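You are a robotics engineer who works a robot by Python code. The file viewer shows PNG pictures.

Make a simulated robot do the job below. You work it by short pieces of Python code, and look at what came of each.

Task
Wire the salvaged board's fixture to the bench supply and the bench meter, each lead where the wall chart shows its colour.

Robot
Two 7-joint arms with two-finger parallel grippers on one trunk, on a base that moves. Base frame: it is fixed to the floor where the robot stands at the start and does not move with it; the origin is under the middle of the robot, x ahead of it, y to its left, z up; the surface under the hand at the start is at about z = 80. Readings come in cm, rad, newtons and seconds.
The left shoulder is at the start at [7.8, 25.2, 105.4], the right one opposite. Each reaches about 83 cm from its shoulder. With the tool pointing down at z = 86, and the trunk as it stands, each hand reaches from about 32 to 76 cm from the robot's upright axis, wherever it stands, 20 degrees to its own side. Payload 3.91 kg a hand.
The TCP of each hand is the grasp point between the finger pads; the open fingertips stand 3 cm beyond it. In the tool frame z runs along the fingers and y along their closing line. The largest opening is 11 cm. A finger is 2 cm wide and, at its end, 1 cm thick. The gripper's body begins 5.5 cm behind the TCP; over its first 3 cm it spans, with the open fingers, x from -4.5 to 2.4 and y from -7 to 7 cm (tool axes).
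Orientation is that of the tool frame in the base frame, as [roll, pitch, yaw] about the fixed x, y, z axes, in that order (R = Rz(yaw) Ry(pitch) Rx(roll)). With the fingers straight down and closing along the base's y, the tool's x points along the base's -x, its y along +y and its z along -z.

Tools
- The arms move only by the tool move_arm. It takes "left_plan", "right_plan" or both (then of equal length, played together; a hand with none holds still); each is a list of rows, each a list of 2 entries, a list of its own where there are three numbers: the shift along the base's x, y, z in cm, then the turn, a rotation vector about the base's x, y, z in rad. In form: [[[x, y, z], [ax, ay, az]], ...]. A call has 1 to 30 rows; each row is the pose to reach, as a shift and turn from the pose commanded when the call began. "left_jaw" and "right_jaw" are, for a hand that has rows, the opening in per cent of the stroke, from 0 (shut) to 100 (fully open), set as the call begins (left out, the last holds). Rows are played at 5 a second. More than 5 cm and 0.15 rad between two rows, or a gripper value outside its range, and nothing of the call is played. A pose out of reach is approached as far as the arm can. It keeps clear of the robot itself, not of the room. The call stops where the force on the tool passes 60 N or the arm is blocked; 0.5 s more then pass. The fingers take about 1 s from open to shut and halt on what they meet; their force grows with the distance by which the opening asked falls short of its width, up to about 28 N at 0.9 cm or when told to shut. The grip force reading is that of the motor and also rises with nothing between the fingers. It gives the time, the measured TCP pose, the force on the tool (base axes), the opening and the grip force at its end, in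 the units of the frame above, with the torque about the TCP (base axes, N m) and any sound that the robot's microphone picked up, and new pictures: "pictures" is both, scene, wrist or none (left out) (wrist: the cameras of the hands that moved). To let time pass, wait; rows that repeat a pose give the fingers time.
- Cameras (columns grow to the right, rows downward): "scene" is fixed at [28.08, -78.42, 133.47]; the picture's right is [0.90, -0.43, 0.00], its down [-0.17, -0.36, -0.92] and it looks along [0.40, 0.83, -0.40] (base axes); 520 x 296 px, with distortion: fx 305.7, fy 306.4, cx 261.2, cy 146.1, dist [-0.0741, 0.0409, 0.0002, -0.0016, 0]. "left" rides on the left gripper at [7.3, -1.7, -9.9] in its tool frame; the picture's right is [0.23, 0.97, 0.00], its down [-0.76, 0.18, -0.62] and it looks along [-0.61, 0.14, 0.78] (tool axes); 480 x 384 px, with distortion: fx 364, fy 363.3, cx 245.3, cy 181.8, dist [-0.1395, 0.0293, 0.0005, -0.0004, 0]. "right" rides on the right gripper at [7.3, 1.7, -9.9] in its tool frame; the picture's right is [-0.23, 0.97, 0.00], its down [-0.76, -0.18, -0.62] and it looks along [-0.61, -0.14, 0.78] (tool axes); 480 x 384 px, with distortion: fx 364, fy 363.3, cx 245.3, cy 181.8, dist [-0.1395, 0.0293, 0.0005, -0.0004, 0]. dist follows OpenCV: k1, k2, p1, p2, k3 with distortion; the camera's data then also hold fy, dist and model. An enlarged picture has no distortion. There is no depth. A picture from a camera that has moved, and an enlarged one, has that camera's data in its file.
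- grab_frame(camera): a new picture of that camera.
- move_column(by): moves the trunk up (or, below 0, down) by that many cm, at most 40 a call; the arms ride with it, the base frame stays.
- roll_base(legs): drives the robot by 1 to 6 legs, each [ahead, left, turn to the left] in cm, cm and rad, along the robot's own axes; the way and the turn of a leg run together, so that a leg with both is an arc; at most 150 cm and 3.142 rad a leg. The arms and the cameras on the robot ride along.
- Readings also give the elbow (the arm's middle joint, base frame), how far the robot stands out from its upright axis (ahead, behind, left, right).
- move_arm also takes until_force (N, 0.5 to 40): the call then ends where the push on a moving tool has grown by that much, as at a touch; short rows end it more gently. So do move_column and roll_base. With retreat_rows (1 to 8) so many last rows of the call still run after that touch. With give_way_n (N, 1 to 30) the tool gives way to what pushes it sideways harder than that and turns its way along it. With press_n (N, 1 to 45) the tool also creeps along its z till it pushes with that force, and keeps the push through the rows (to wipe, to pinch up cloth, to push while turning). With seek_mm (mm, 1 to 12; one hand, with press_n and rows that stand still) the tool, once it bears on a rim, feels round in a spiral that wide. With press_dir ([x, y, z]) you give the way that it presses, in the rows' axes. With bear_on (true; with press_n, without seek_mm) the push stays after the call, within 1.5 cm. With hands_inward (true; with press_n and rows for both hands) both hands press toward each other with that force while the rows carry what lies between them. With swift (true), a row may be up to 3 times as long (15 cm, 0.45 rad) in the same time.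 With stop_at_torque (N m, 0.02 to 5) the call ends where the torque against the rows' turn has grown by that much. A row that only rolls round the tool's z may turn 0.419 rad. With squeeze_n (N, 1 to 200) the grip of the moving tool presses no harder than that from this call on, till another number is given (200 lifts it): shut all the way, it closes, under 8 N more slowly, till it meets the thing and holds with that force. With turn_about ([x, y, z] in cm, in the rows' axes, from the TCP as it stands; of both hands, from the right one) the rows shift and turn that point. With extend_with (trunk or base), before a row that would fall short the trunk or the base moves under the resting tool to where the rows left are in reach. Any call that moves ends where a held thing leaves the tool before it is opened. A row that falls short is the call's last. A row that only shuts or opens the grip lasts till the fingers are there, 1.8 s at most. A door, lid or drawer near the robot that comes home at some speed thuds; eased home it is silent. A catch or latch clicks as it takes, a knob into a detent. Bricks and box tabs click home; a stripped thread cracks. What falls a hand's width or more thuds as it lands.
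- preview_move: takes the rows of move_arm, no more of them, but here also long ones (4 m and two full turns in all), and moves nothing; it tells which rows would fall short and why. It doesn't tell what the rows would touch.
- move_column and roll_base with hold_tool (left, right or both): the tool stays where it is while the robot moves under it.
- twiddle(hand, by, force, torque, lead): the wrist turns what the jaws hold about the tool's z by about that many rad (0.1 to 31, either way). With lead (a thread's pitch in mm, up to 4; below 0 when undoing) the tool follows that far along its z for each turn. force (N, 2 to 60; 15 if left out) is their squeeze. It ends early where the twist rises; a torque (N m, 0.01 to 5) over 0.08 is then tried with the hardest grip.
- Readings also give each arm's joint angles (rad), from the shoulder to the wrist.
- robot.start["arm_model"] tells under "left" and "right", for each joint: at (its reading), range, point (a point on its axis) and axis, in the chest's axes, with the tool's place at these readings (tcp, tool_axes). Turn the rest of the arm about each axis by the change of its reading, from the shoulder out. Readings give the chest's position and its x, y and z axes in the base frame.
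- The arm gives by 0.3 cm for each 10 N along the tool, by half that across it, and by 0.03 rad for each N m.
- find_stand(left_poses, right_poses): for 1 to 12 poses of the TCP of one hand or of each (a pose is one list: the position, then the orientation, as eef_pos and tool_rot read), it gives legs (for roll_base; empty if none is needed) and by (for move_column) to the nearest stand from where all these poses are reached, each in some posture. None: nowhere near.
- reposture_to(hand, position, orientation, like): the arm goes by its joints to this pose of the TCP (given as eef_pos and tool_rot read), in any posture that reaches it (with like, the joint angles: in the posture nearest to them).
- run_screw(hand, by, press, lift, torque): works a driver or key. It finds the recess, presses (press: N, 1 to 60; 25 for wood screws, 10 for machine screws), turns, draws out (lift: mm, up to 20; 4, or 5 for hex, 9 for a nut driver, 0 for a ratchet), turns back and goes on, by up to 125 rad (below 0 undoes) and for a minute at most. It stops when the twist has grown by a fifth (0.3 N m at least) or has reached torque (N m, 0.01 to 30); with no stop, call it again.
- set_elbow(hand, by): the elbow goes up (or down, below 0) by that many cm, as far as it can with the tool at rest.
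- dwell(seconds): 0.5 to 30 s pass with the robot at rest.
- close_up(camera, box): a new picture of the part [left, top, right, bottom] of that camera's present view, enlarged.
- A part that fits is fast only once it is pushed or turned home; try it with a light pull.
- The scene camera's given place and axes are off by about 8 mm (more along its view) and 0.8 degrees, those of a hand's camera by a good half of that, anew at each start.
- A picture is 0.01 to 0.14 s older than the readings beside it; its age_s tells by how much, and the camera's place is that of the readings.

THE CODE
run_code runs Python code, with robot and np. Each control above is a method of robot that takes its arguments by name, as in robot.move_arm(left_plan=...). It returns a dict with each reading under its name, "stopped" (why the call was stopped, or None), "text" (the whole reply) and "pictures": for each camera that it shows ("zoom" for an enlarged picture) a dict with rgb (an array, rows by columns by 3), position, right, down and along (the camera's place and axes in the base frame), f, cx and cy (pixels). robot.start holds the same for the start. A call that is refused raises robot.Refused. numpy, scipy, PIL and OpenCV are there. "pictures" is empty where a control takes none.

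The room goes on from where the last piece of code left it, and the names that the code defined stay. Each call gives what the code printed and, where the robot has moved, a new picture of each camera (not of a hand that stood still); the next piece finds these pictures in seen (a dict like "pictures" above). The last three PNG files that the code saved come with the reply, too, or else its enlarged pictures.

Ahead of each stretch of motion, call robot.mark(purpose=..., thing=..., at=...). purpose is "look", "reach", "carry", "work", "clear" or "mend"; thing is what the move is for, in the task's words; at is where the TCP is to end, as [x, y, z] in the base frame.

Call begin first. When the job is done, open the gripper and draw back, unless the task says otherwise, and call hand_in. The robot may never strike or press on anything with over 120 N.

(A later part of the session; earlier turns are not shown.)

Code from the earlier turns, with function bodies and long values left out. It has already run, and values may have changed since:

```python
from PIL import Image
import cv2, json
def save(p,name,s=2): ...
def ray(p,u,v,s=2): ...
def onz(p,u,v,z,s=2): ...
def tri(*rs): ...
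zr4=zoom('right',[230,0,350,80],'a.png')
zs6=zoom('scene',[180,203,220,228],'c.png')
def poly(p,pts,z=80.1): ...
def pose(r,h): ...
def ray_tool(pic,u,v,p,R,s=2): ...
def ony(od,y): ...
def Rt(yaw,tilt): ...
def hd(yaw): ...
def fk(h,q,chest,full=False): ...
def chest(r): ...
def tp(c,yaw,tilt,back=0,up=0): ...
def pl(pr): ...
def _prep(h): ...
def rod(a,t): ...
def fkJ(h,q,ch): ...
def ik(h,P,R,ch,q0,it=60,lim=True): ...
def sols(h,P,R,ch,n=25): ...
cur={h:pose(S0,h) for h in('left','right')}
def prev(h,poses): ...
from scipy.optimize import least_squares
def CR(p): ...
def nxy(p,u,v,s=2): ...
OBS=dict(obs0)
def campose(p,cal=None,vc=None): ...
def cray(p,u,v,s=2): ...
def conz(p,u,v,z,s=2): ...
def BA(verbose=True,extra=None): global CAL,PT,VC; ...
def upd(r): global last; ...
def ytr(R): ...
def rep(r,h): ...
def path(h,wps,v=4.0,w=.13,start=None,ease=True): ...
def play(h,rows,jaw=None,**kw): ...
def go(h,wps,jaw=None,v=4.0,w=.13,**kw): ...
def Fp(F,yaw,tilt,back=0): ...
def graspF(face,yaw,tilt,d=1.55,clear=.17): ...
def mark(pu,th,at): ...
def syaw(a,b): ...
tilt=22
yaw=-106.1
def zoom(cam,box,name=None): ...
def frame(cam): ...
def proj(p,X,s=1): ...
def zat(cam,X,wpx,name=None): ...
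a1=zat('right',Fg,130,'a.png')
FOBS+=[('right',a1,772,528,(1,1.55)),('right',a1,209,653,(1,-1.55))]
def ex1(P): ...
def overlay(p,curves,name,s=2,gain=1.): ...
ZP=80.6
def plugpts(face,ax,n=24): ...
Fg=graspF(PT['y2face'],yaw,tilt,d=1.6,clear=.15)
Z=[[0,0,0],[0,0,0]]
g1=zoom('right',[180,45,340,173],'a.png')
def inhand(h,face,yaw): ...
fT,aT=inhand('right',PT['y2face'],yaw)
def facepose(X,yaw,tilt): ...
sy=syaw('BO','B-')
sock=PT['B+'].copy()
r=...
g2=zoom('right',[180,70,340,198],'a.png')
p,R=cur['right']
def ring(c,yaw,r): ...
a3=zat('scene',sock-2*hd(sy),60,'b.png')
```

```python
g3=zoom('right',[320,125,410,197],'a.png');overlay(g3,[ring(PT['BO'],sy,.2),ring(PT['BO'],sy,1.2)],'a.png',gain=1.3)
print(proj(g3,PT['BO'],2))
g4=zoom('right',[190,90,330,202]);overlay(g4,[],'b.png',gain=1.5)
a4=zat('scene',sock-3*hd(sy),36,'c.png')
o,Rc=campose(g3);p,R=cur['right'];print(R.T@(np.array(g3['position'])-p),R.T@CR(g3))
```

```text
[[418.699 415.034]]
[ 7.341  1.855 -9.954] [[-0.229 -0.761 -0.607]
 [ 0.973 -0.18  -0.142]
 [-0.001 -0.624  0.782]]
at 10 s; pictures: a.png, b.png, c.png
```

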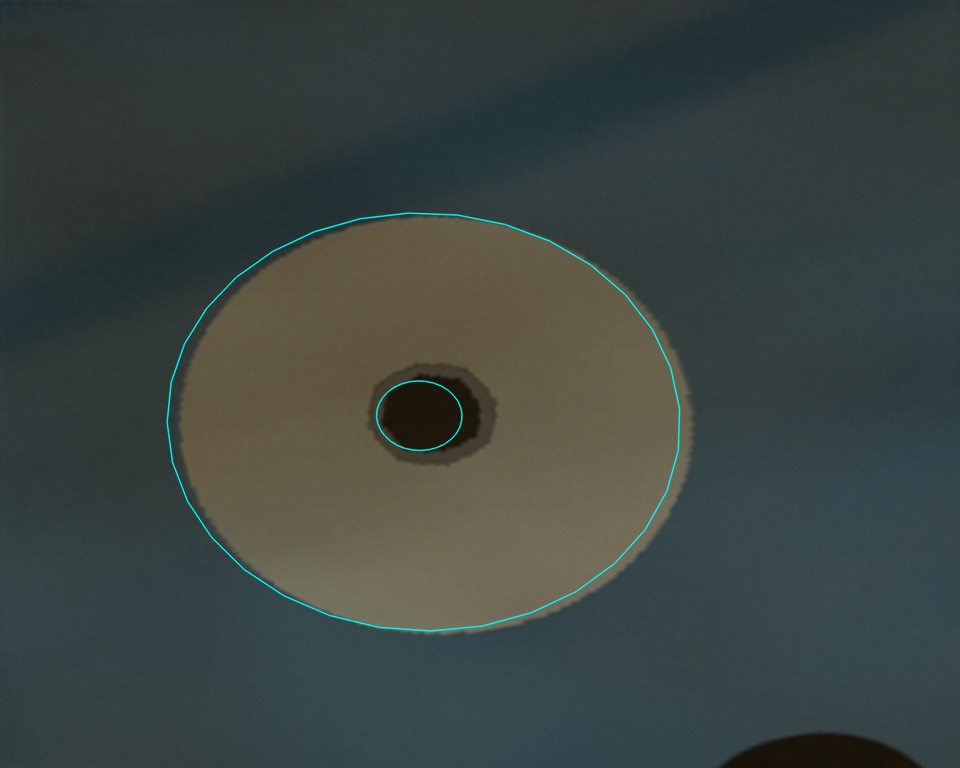

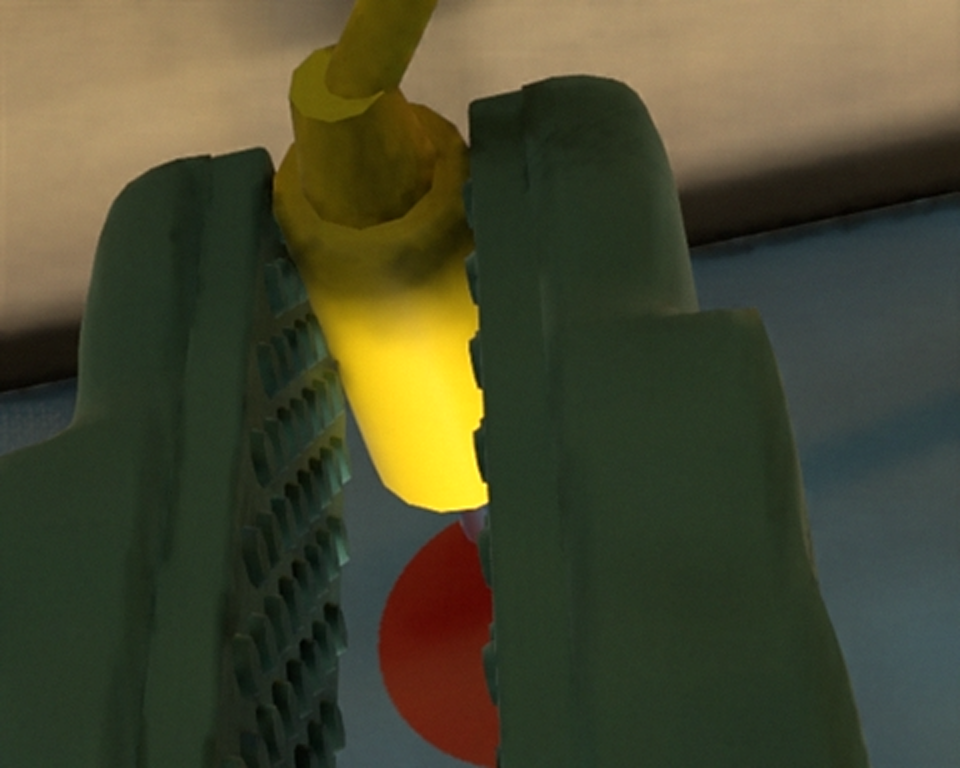

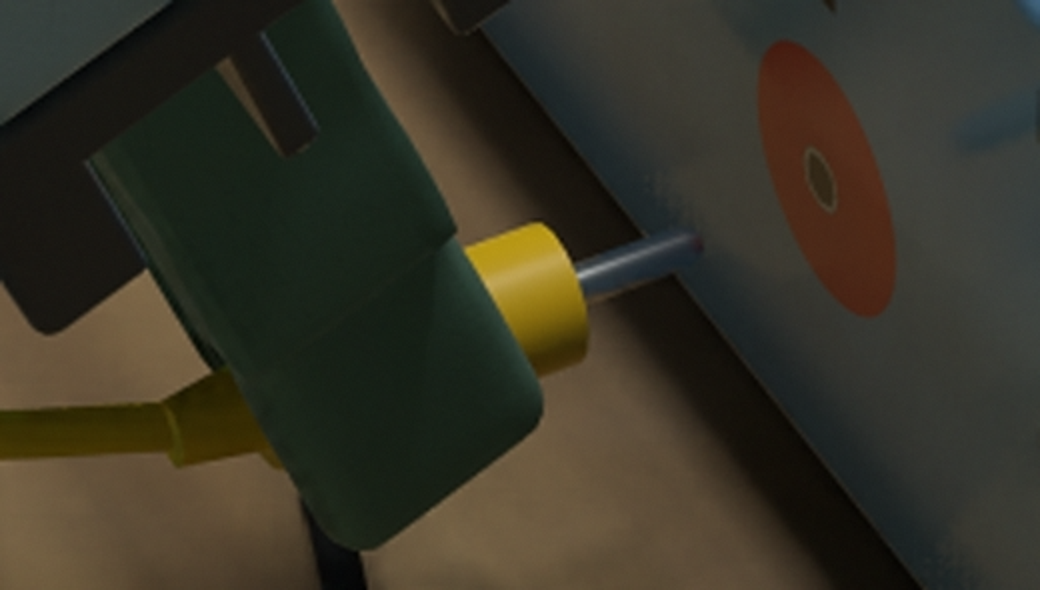

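```python
OBS['BO'].append((g3,432,414));OBS['B+'].append((a4,821,181))
BA(False,ex1);print(PT['BO'],PT['B+'],syaw('BO','B-'))
def fitplug(obs,face0,yaw0,pitch0=0,sy_=1.0,sp=3,spos=.5):
    def un(x): return x[:3],np.cos(np.radians(x[4]))*hd(x[3])+[0,0,np.sin(np.radians(x[4]))]
    def f(x):
        fc,ax=un(x);r=[]
        for p,s,u,v in obs: r+=list((proj(p,fc+s*ax,2)[0]-[u,v])/3)
        return np.r_[r,(x[:3]-face0)/spos,(x[3]-yaw0)/sy_,(x[4]-pitch0)/sp]
    s=least_squares(f,np.r_[face0,yaw0,pitch0]);print('plug',s.x,'res',s.fun.round(1));return un(s.x)
def rel(X,sock,sy): d=X-sock;return np.array([d@hd(sy),d@hd(sy+90),d[2]])
sock=PT['B+'].copy();sy=syaw('BO','B-');p,R=cur['right']
fc,ax=fitplug([(g4,-3.6,344,83),(a4,-3.6,173,433),(g4,-2.8,366,170),(g4,0,455,439),(a4,0,556,293),(a4,1.22,685,250),(g4,1.22,484,530)],p+R@fT,ytr(R)[0])
print('face',rel(fc,sock,sy),'tip',rel(fc+1.4*ax,sock,sy))
overlay(g4,plugpts(fc,ax)+[ring(sock,sy,.2),ring(sock,sy,1.2)],'b.png',gain=1.5)
overlay(a4,plugpts(fc,ax)+[ring(sock,sy,.2),ring(sock,sy,1.2)],'c.png',gain=1.5)
```

```text
cost 7.391937762527425 finger [0.947 2.954]
{'scene': array([ 0.49 , -0.171,  0.451,  0.001, -0.002,  0.005]), 'right': array([-0.082,  0.121, -0.146,  0.003, -0.005,  0.   ]), 'left': array([ 0.209,  0.196,  0.158, -0.005, -0.002, -0.002])}
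{'l0': array([ 0.011, -0.01 ,  0.009, -0.   , -0.001, -0.   ]), 'r0': array([-0.016, -0.012,  0.007, -0.   ,  0.   , -0.   ]), 'r37.49_-25.89_92.65': array([ 0.004, -0.009,  0.002, -0.   , -0.   , -0.   ]), 'r50.84_4.83_94.01': array([-0.005,  0.029, -0.018,  0.   , -0.   , -0.   ])}
[ 53.308 -21.74   83.43 ] [ 53.618 -26.543  83.419] 3.7957142122291008
plug [ 51.034 -26.788  83.369   2.557  -0.678] res [-1.2 -0.6 -0.6  0.2  1.3  1.2 -0.4 -0.9  0.8 -0.2  0.2 -1.3 -0.3 -0.6  0.3  0.2 -0.3 -1.  -0.2]
face [-2.595 -0.073 -0.05 ] tip [-1.195 -0.103 -0.067]
at 10 s; pictures: b.png, c.png
```

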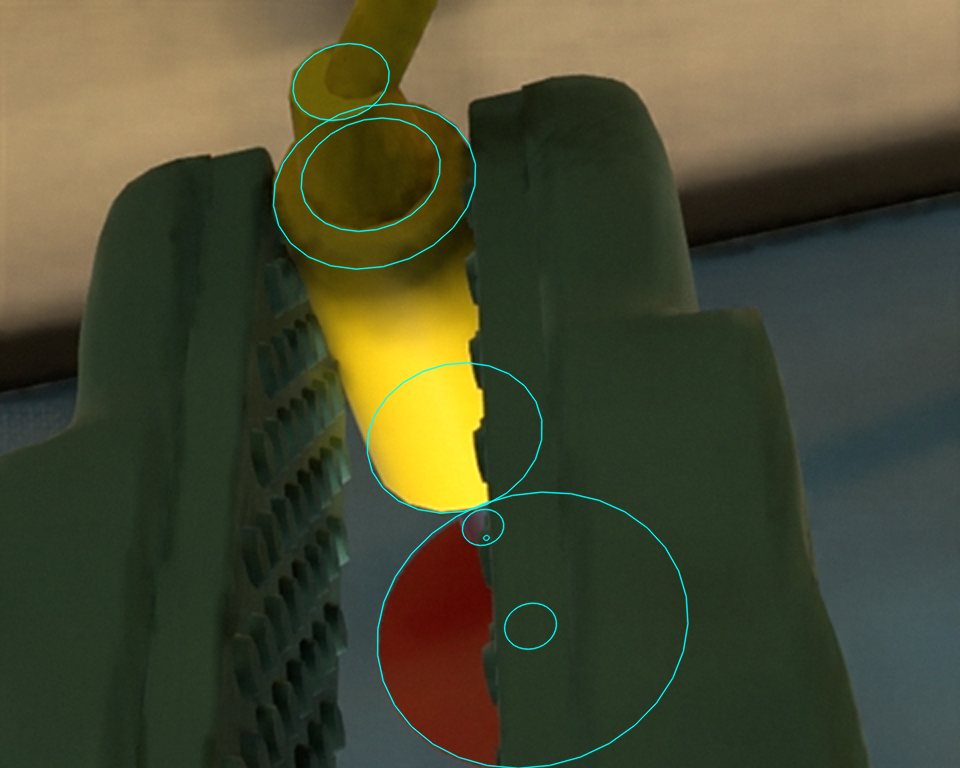

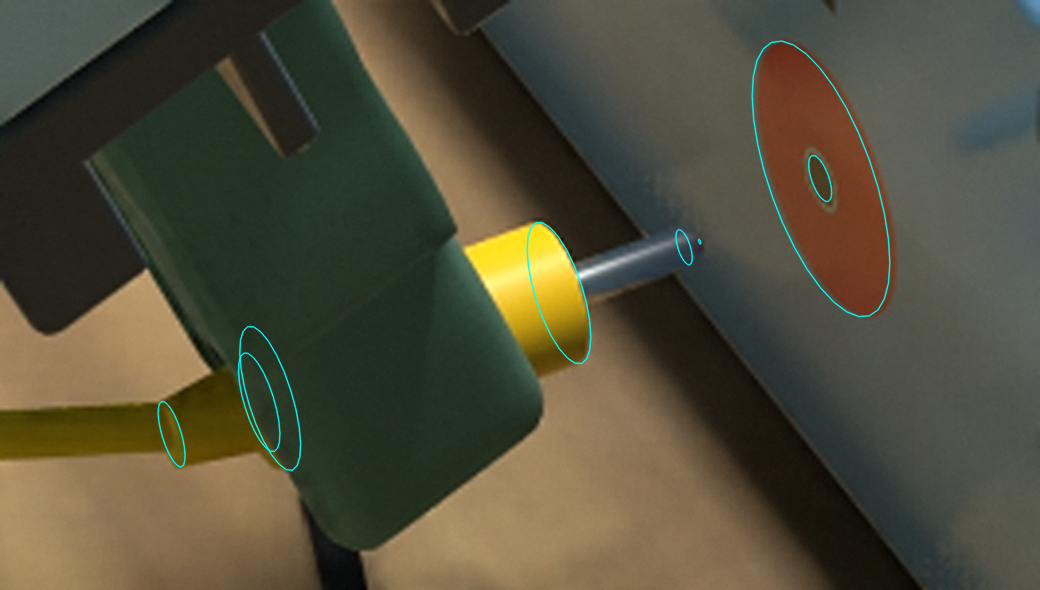

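```python
def insert_rows(tiprel,sy,over=.25,step=.3):
    gap=-tiprel[0];c=-tiprel[1]*hd(sy+90)-np.array([0,0,tiprel[2]]);tot=gap+1.4+over
    s0=min(.4,gap/2);n=int(np.ceil((tot-s0)/step))
    return [[(c+s*hd(sy)).tolist(),[0,0,0]] for s in np.linspace(s0,tot,n+1)]
p0=cur['right'][0].copy()
mark('work','yellow plug into BOARD +',p0+2.6*hd(sy))
r=play('right',insert_rows([-1.195,-.09,-.06],sy),until_force=16)
print(rel(cur['right'][0],p0,sy))
g5=zoom('right',[150,70,400,270],'a.png')
a5=zat('scene',sock-1.5*hd(sy),40);overlay(a5,plugpts(sock,hd(sy))[2:]+[ring(sock,sy,1.2)],'b.png',gain=1.5)
```

```text
t 12.2 stop None | tcp [ 50.31 -26.81  86.27] F [ 51.387 -26.742  83.471] ytr [ 3.39 21.08  0.09] | force [-9.4, -2.1, 1.0] mom [-0.1, 0.17, -0.09] grip 1.08 28.0 
  q [2.52, 1.014, -2.061, 2.149, -1.834, 1.147, -2.011] elbow [26.87, -51.91, 111.08]
   ["right joints allow a turn about the tool's z of: [5.061, -1.047]"]
[2.242 0.102 0.17 ]
at 12 s; pictures: scene, right, a.png, b.png
```

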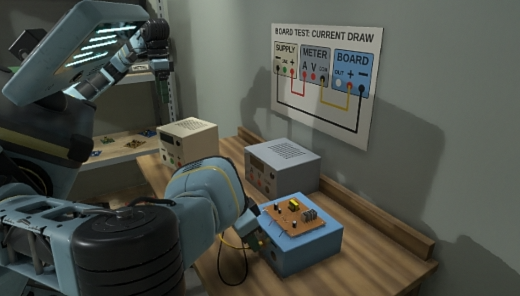

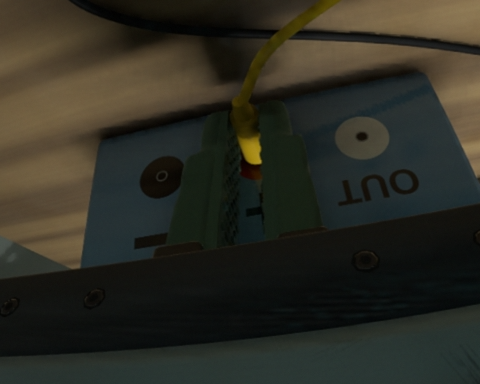

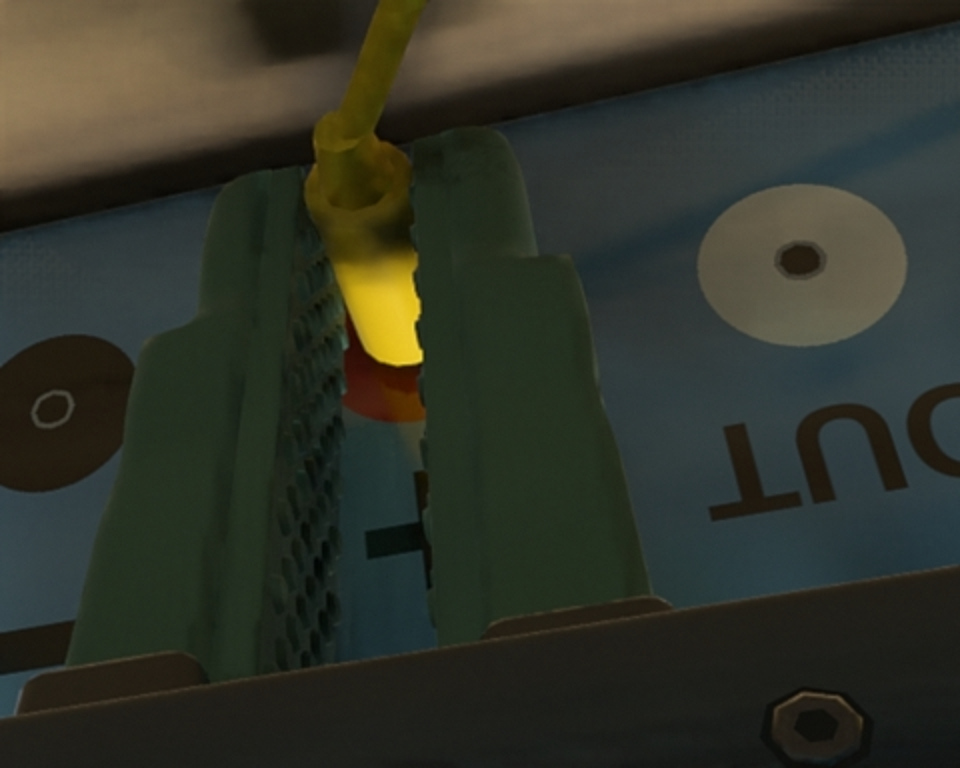

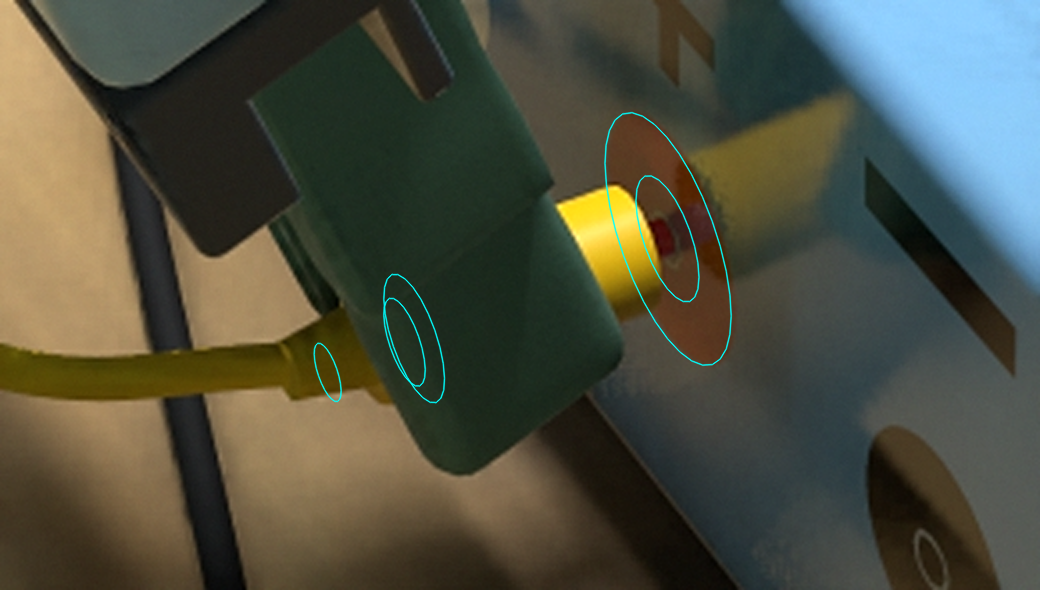

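```python
def line(d,n): return [[(np.array(d)*(i+1)/n).tolist(),[0,0,0]] for i in range(n)]
r=play('right',line(1.0*hd(sy),4),until_force=12)
print(rel(cur['right'][0],p0,sy))
a5=zat('scene',sock-1.5*hd(sy),40);overlay(a5,plugpts(sock,hd(sy))[2:]+[ring(sock,sy,1.2),ring(PT['B-'],sy,1.2)],'b.png',gain=1.5)
```

```text
t 13.7 stop stopped in row 4 (right hand): the force on the tool changed by as much as was asked; the commanded pose now lies on the row's line, as far along as the tool got | tcp [ 50.78 -26.74  86.22] F [ 51.851 -26.67   83.419] ytr [ 3.26 20.97  0.19] | force [-6.3, -2.7, 1.7] mom [-0.08, 0.03, -0.03] grip 1.08 28.1 
  q [2.513, 1.009, -2.053, 2.133, -1.831, 1.148, -2.018] elbow [26.87, -51.94, 110.97]
   ["right joints allow a turn about the tool's z of: [5.061, -1.047]", 'heard: snap', "stopped in row 4 (right hand): the force on the tool changed by as much as was asked; the commanded pose now lies on the row's line, as far along as the tool got"]
[2.715 0.141 0.12 ]
at 14 s; pictures: scene, right, b.png
```

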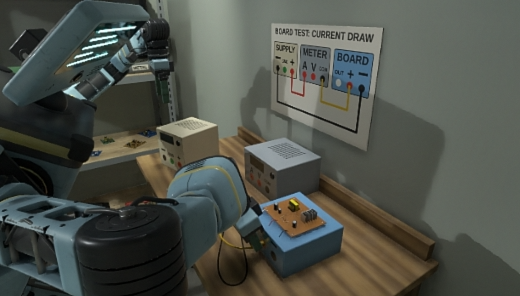

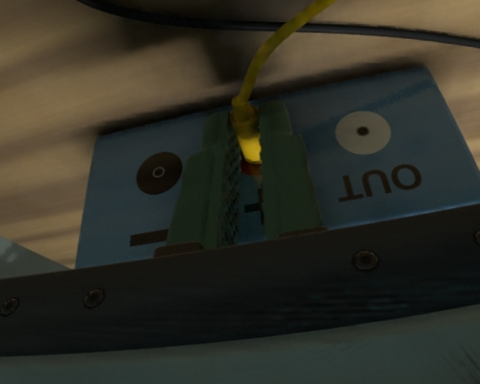

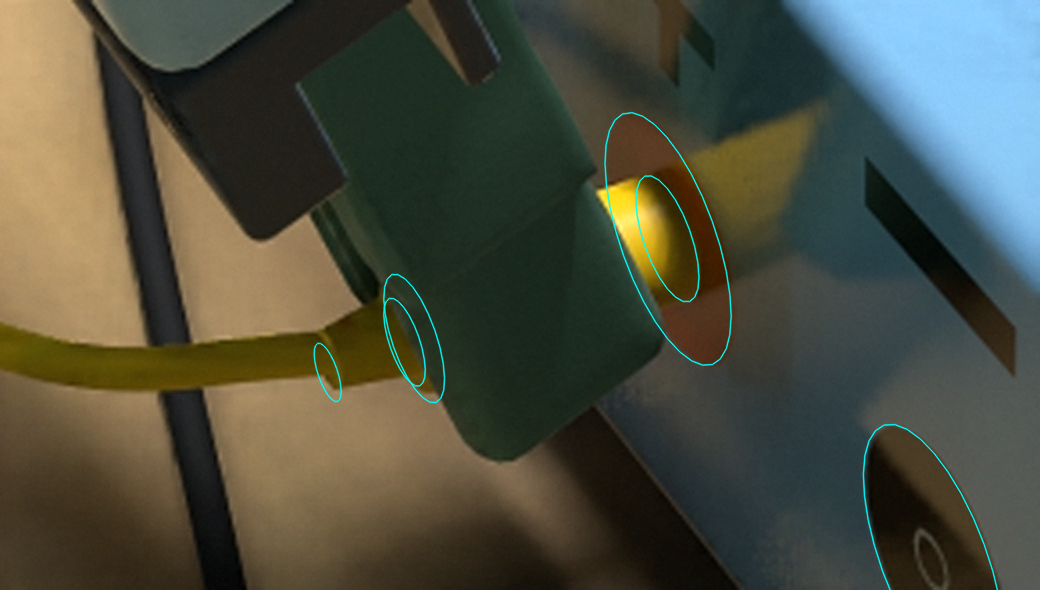

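```python
r=play('right',line(-.4*hd(sy)-.05*hd(sy+90),2))
print(rel(cur['right'][0],p0,sy))
a5=zat('scene',sock-1.5*hd(sy),40);overlay(a5,plugpts(sock,hd(sy))[2:]+[ring(sock,sy,1.2),ring(PT['B-'],sy,1.2)],'b.png',gain=1.5)
g5=zoom('right',[130,60,400,276],'a.png')
l1=zoom('left',[0,0,200,160],'c.png')
```

```text
t 14.4 stop None | tcp [ 50.75 -26.75  86.17] F [ 51.858 -26.68   83.383] ytr [ 3.39 21.72  0.08] | force [1.9, -3.7, -0.5] mom [-0.1, -0.06, -0.13] grip 1.08 27.4 
  q [2.512, 1.014, -2.053, 2.147, -1.85, 1.145, -2.009] elbow [26.93, -52.06, 110.79]
   ["right joints allow a turn about the tool's z of: [5.061, -1.047]"]
[2.685 0.133 0.07 ]
at 14 s; pictures: scene, b.png, a.png, c.png
```

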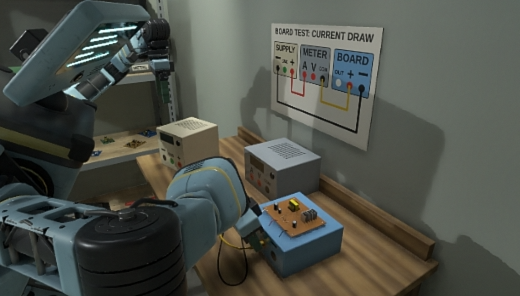

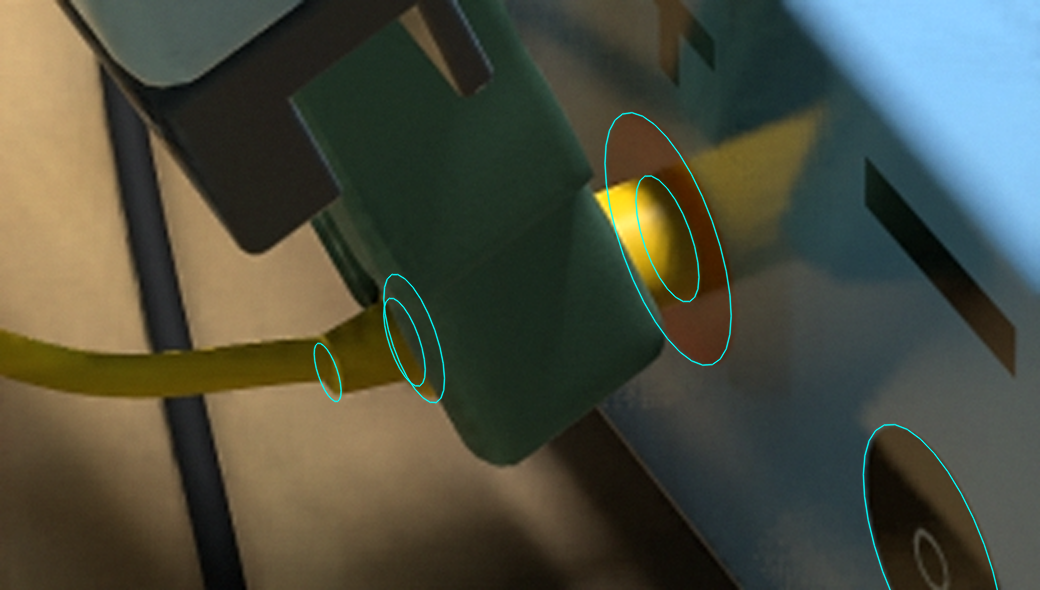

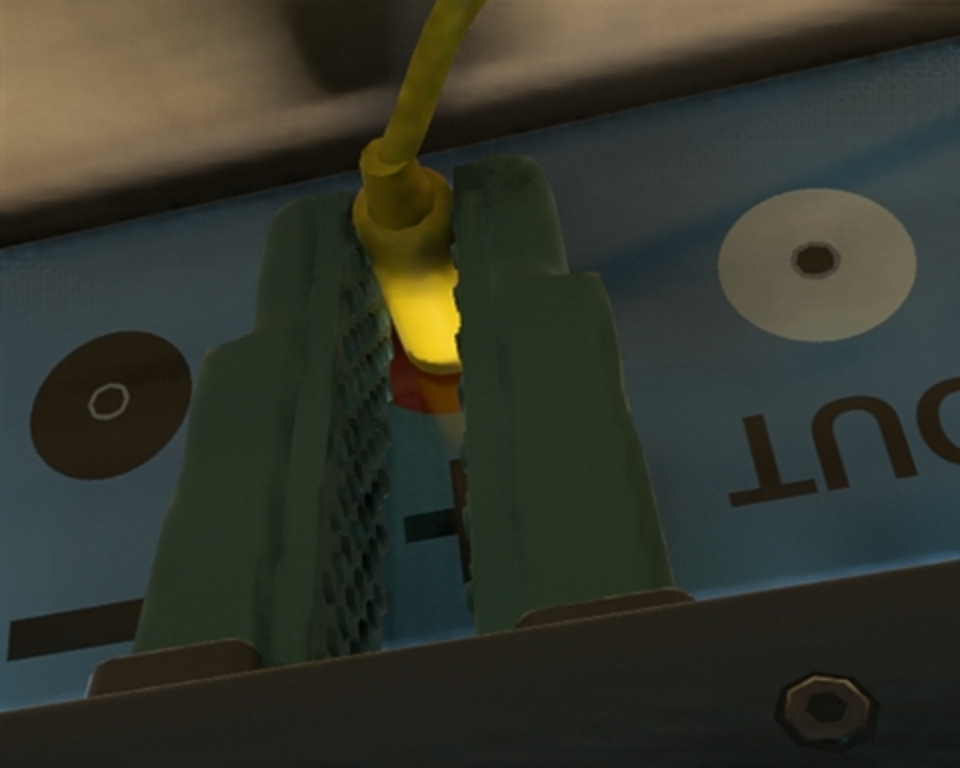

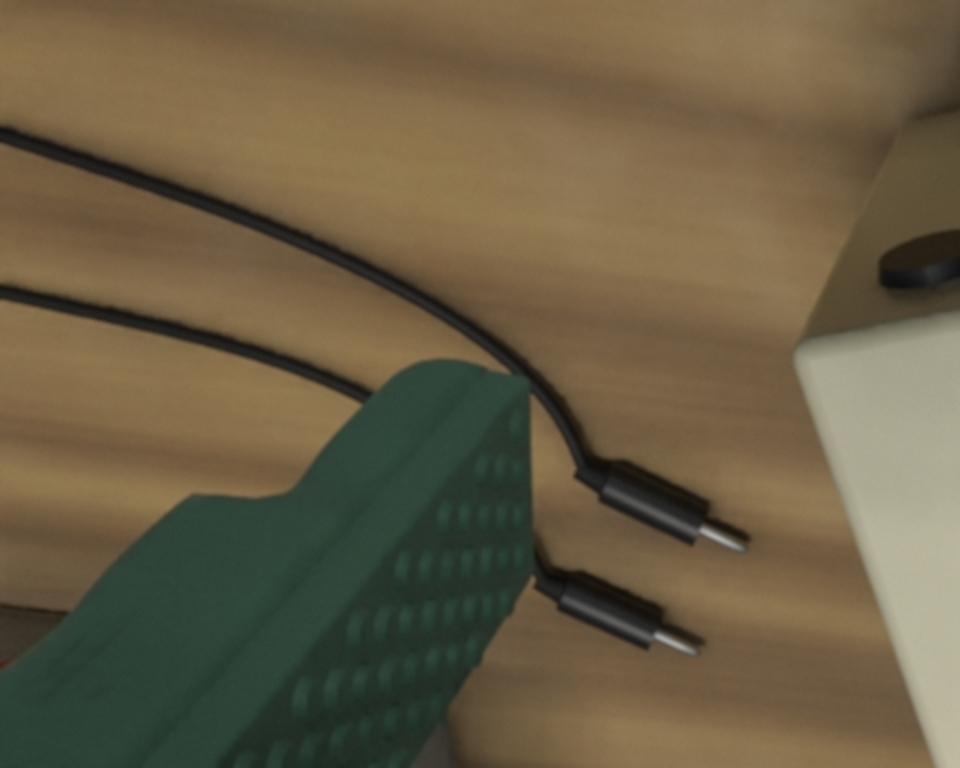

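```python
OBS['BO'].append((g5,815,260));OBS['B-'].append((g5,109,401))
a6=zoom('scene',[150,160,250,240],'a.png')
```

```text
at 14 s; pictures: a.png
```

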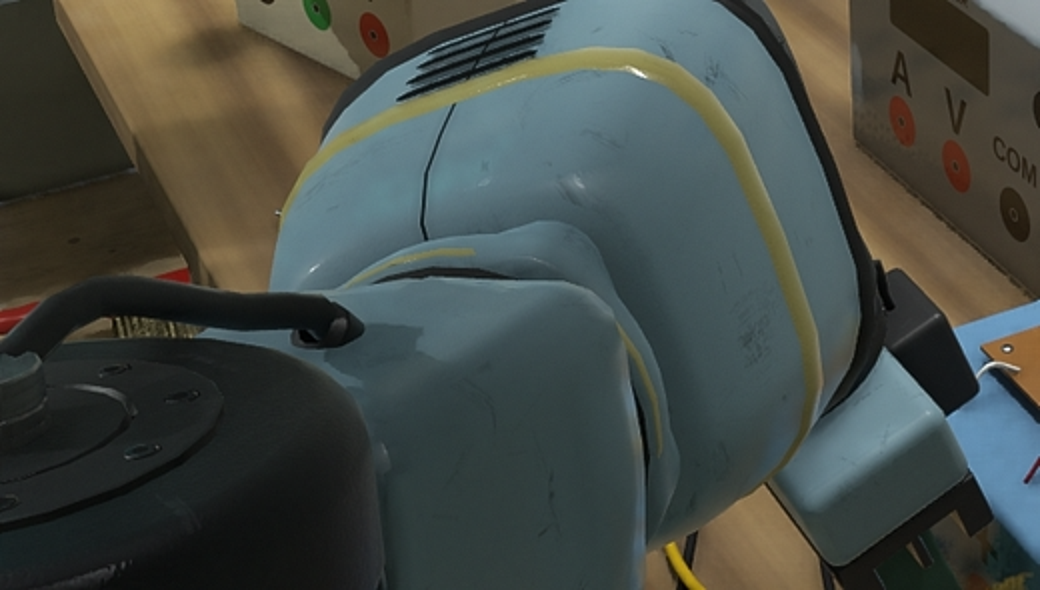

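```python
BA(False,ex1)
A=conz(zs6,331,549,ZP);B=conz(zs6,344,300,ZP);face=conz(zs6,336,481,ZP);yaw=np.degrees(np.arctan2(*(A-B)[1::-1]));print(face,yaw)
p,R=cur['right'];upP=(p-4*R[:,2],R)
mark('clear','yellow plug in BOARD +',upP[0])
r=play('right',[Z],jaw=28)
tilt=25;Fg=graspF(face,yaw,tilt,1.6,.15)
mark('reach','yellow lead, second plug',Fp(Fg,yaw,tilt)[0])
r=go('right',[upP,Fp([45,-16,88],-55,24),Fp(Fg,yaw,tilt,6)])
a1=zat('right',Fg,150);overlay(a1,plugpts(face,hd(yaw)),'a.png',gain=1.5)
a6=zoom('scene',[150,165,290,255],'b.png')
```

```text
cost 11.296730874068677 finger [0.947 2.928]
{'scene': array([ 0.52 , -0.118,  0.335,  0.001, -0.002,  0.005]), 'right': array([-0.06 ,  0.145, -0.181,  0.004, -0.006,  0.   ]), 'left': array([ 0.2  ,  0.209,  0.169, -0.004, -0.002, -0.002])}
{'l0': array([ 0.009, -0.01 ,  0.007, -0.   , -0.   , -0.   ]), 'r0': array([-0.013, -0.016,  0.004, -0.001,  0.   , -0.   ]), 'r37.49_-25.89_92.65': array([-0.003, -0.074, -0.037, -0.001,  0.001, -0.001]), 'r40.17_-25.77_92.53': array([-0.003,  0.071,  0.048,  0.001, -0.001,  0.001]), 'r50.84_4.83_94.01': array([ 0.004,  0.028, -0.021,  0.001, -0.   , -0.   ])}
[40.886 -8.039 80.6  ] -105.60533664350739
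t 15.4 stop None | tcp [ 50.76 -26.75  86.18] F [ 51.868 -26.689  83.393] ytr [ 3.38 21.72 -0.08] | force [-0.3, -0.1, -0.1] mom [-0.04, 0.01, 0.02] grip 3.09 0.0 
  q [2.51, 1.014, -2.053, 2.145, -1.854, 1.145, -2.007] elbow [26.99, -51.8, 110.87]
   ["right joints allow a turn about the tool's z of: [5.061, -1.047]"]
t 19.5 stop None | tcp [42.13 -2.85 88.8 ] F [41.807 -4.089 86.087] ytr [-105.44   25.27    0.39] | force [-0.2, 0.2, -0.1] mom [-0.01, -0.02, 0.0] grip 3.09 0.1 
  q [2.456, 0.061, -1.883, 1.681, -1.189, 1.691, 0.218] elbow [39.73, -24.19, 114.61]
   ["right joints allow a turn about the tool's z of: [2.967, -3.316]"]
at 19 s; pictures: scene, right, a.png, b.png
```

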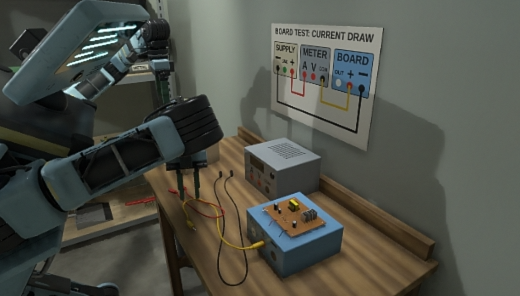

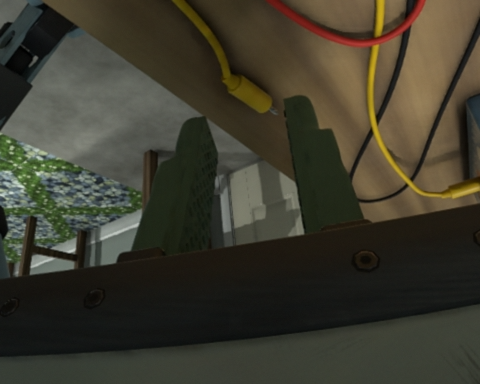

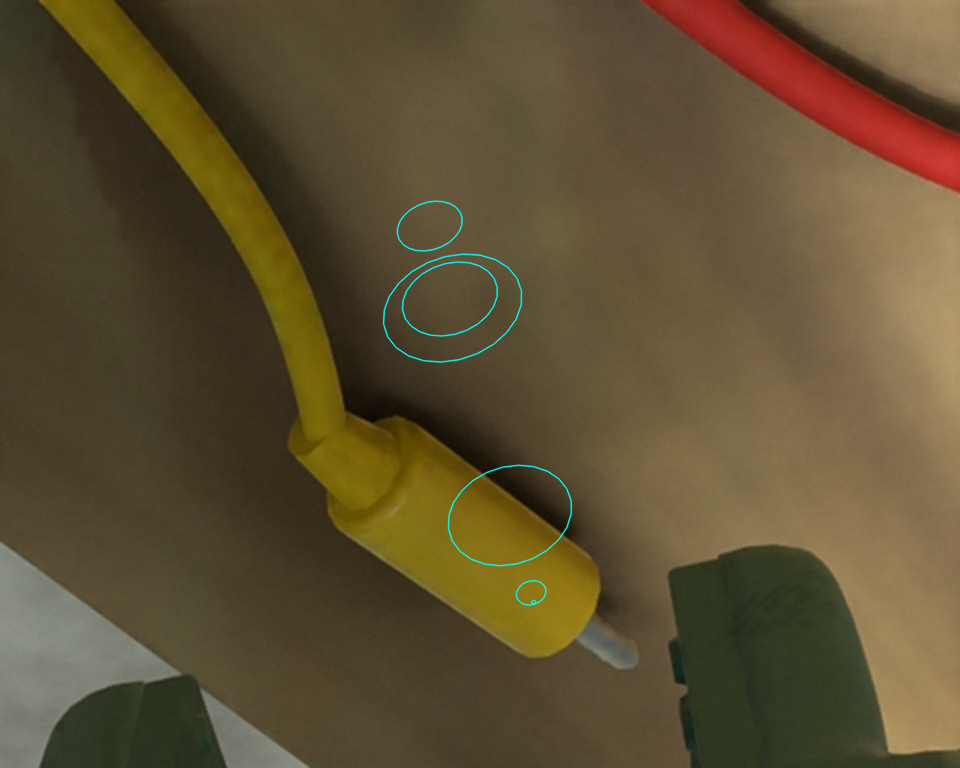

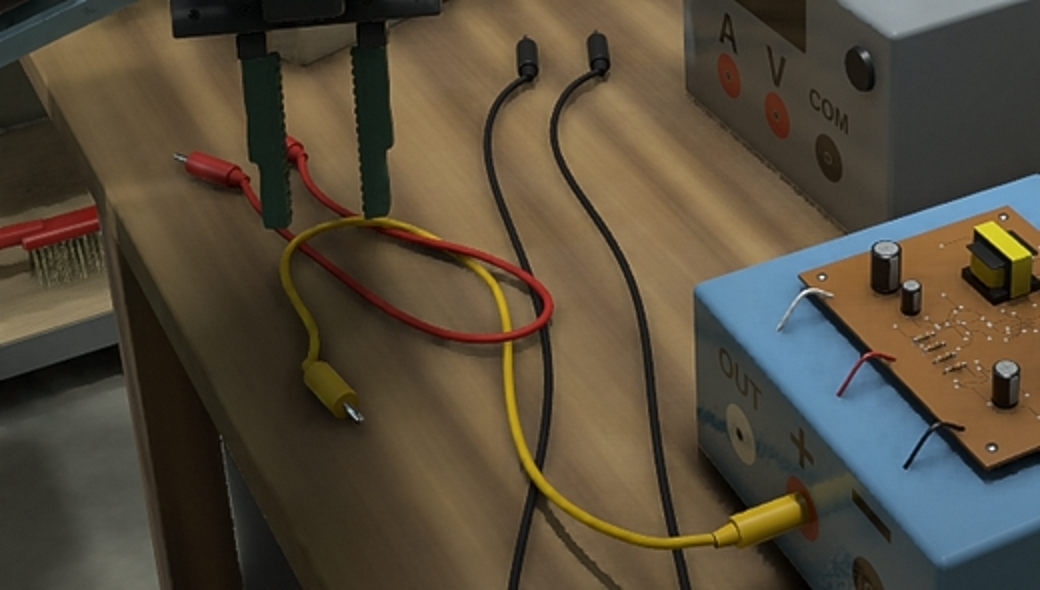

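```python
def fitflat(obs):
    A=[conz(p,u,v,ZP) for p,s,u,v in obs];ss=np.array([o[1] for o in obs]);A=np.array(A)
    d=((A-A.mean(0))*(ss-ss.mean())[:,None]).sum(0)/((ss-ss.mean())**2).sum()
    yaw=np.degrees(np.arctan2(d[1],d[0]));face=A.mean(0)-ss.mean()*hd(yaw)
    print('face',face,'yaw',round(yaw,1),'scale',round(np.linalg.norm(d),3),'res',np.linalg.norm(A-face-np.outer(ss,hd(yaw)),axis=1).round(2));return face,yaw
f_s,y_s=fitflat([(a6,1.22,358,417),(a6,0,347,405),(a6,-3.6,310,364)])
f_h,y_h=fitflat([(a1,1.22,623,654),(a1,0,556,605),(a1,-2.8,365,469),(a1,-3.6,314,433)])
face=(f_s+f_h)/2;yaw=y_h
assert np.linalg.norm(f_s-f_h)<.4
Fg=graspF(face,yaw,tilt,1.6,.17)
mark('reach','yellow lead, second plug',Fp(Fg,yaw,tilt)[0])
r=go('right',[Fp(Fg,yaw,tilt,1.8),Fp(Fg,yaw,tilt)],v=2.0)
if abs(r['right_force'][2])<5:
    r=play('right',[Z],jaw=0)
fT,aT=inhand('right',face,yaw);print(fT,aT)
g4=zoom('right',[190,80,330,192]);overlay(g4,plugpts(face,hd(yaw)),'a.png',gain=1.8)
```

```text
face [40.682 -9.728 80.6  ] yaw -77.5 scale 0.944 res [0.18 0.05 0.13]
face [40.683 -9.507 80.6  ] yaw -76.9 scale 0.99 res [0.04 0.02 0.05 0.07]
t 21.6 stop None | tcp [39.92 -6.86 83.27] F [40.212 -8.101 80.554] ytr [-76.94  25.15   0.08] | force [-0.2, 0.1, 0.4] mom [0.0, -0.01, 0.02] grip 3.09 0.0 
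  q [2.416, 0.138, -1.972, 1.974, -1.47, 1.578, -0.04] elbow [40.1, -27.07, 112.99]
   ["right joints allow a turn about the tool's z of: [3.142, -2.967]"]
t 22.1 stop None | tcp [39.9  -6.84 83.28] F [40.192 -8.081 80.564] ytr [-76.94  25.15   0.08] | force [0.7, 0.1, 0.1] mom [0.0, -0.02, 0.01] grip 1.07 28.5 
  q [2.416, 0.138, -1.972, 1.974, -1.47, 1.578, -0.04] elbow [40.1, -27.07, 112.99]
   ["right joints allow a turn about the tool's z of: [3.142, -2.967]"]
[-1.47   0.     3.651] [-0.905  0.     0.425]
at 22 s; pictures: scene, right, a.png
```

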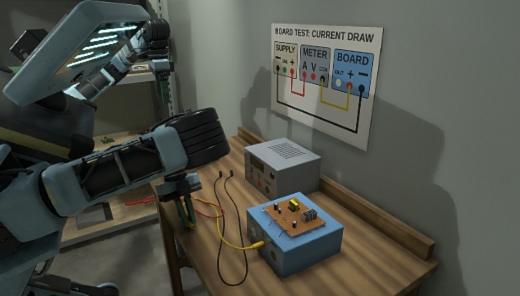

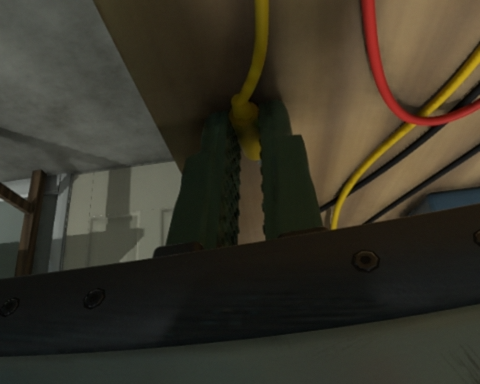

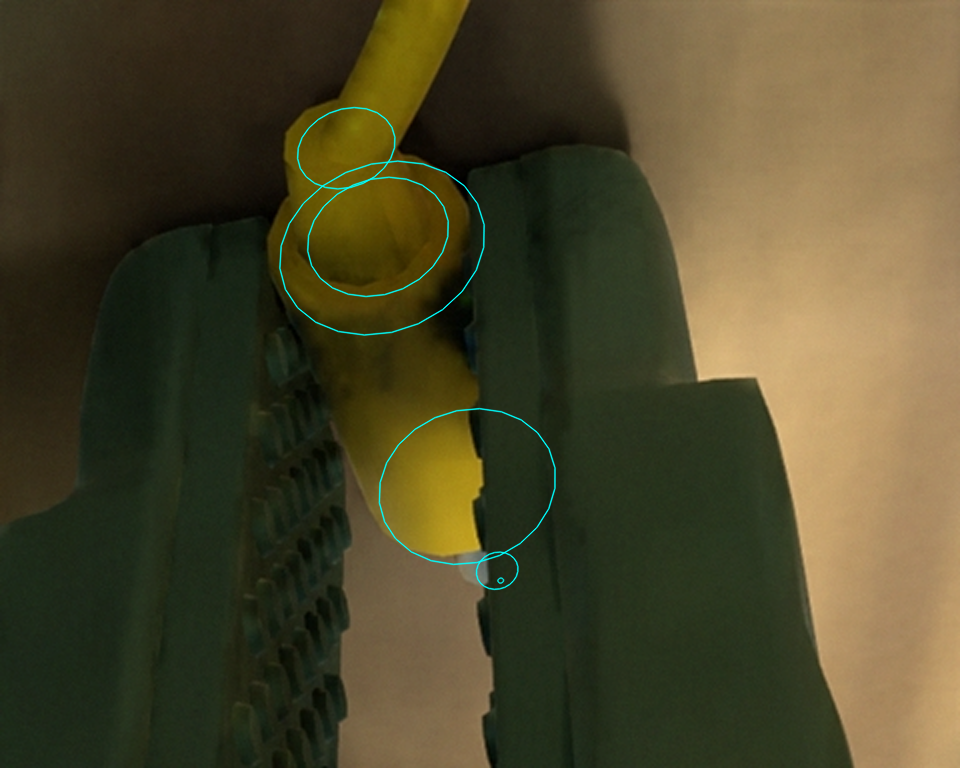

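```python
sy=syaw('MA','MC');sock=PT['MC'].copy();print(sy,sock)
mark('carry','yellow lead, second plug to METER COM',facepose(sock,sy,tilt)[0])
r=go('right',[facepose([43,-8.3,86],-65,tilt),facepose([53,-5,88.5],-22,tilt),facepose(sock-2.6*hd(sy),sy+.4,tilt+.3)],v=3)
def look(h,gain=1.5,w=40):
    global g3,g4,a4
    p,R=cur[h];c=[ring(sock,sy,.2),ring(sock,sy,1.2)]
    g4=zoom(h,[190,85,330,197] if h=='right' else [160,75,300,187]);overlay(g4,[],'a.png',gain=gain)
    g3=zoom(h,[95,55,405,303] if h=='right' else [75,45,385,293]);overlay(g3,[ring(sock+k*4.8*hd(sy+90),sy,1.2) for k in(-1,0,1)],'b.png',gain=gain)
    a4=zat('scene',sock-2.5*hd(sy),w);overlay(a4,c[1:],'c.png',gain=gain)
    P=[p+R@(fT+s*aT) for s in(-3.6,-2.8,0,1.22)]
    print('g4',proj(g4,P,2).round().tolist());print('a4',proj(a4,P+[sock],2).round().tolist());print('g3',proj(g3,[sock+k*4.8*hd(sy+90) for k in(-1,0,1)],2).round().tolist())
look('right')
```

```text
5.925927269629253 [65.441 -5.181 83.382]
t 25.4 stop None | tcp [60.06 -5.78 86.09] F [61.338 -5.635 83.38 ] ytr [ 6.55 25.38 -0.03] | force [0.4, -0.1, -0.1] mom [0.02, 0.01, 0.01] grip 1.07 27.9 
  q [2.354, 0.347, -1.908, 1.651, -1.829, 1.138, -1.855] elbow [39.49, -34.07, 110.98]
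   ["right joints allow a turn about the tool's z of: [5.585, -1.047]"]
g4 [[343.0, 114.0], [375.0, 202.0], [465.0, 450.0], [496.0, 536.0]]
a4 [[262.0, 389.0], [320.0, 369.0], [522.0, 300.0], [608.0, 270.0], [699.0, 243.0]]
g3 [[266.0, 418.0], [528.0, 371.0], [811.0, 320.0]]
at 26 s; pictures: scene, right, a.png, b.png, c.png
```

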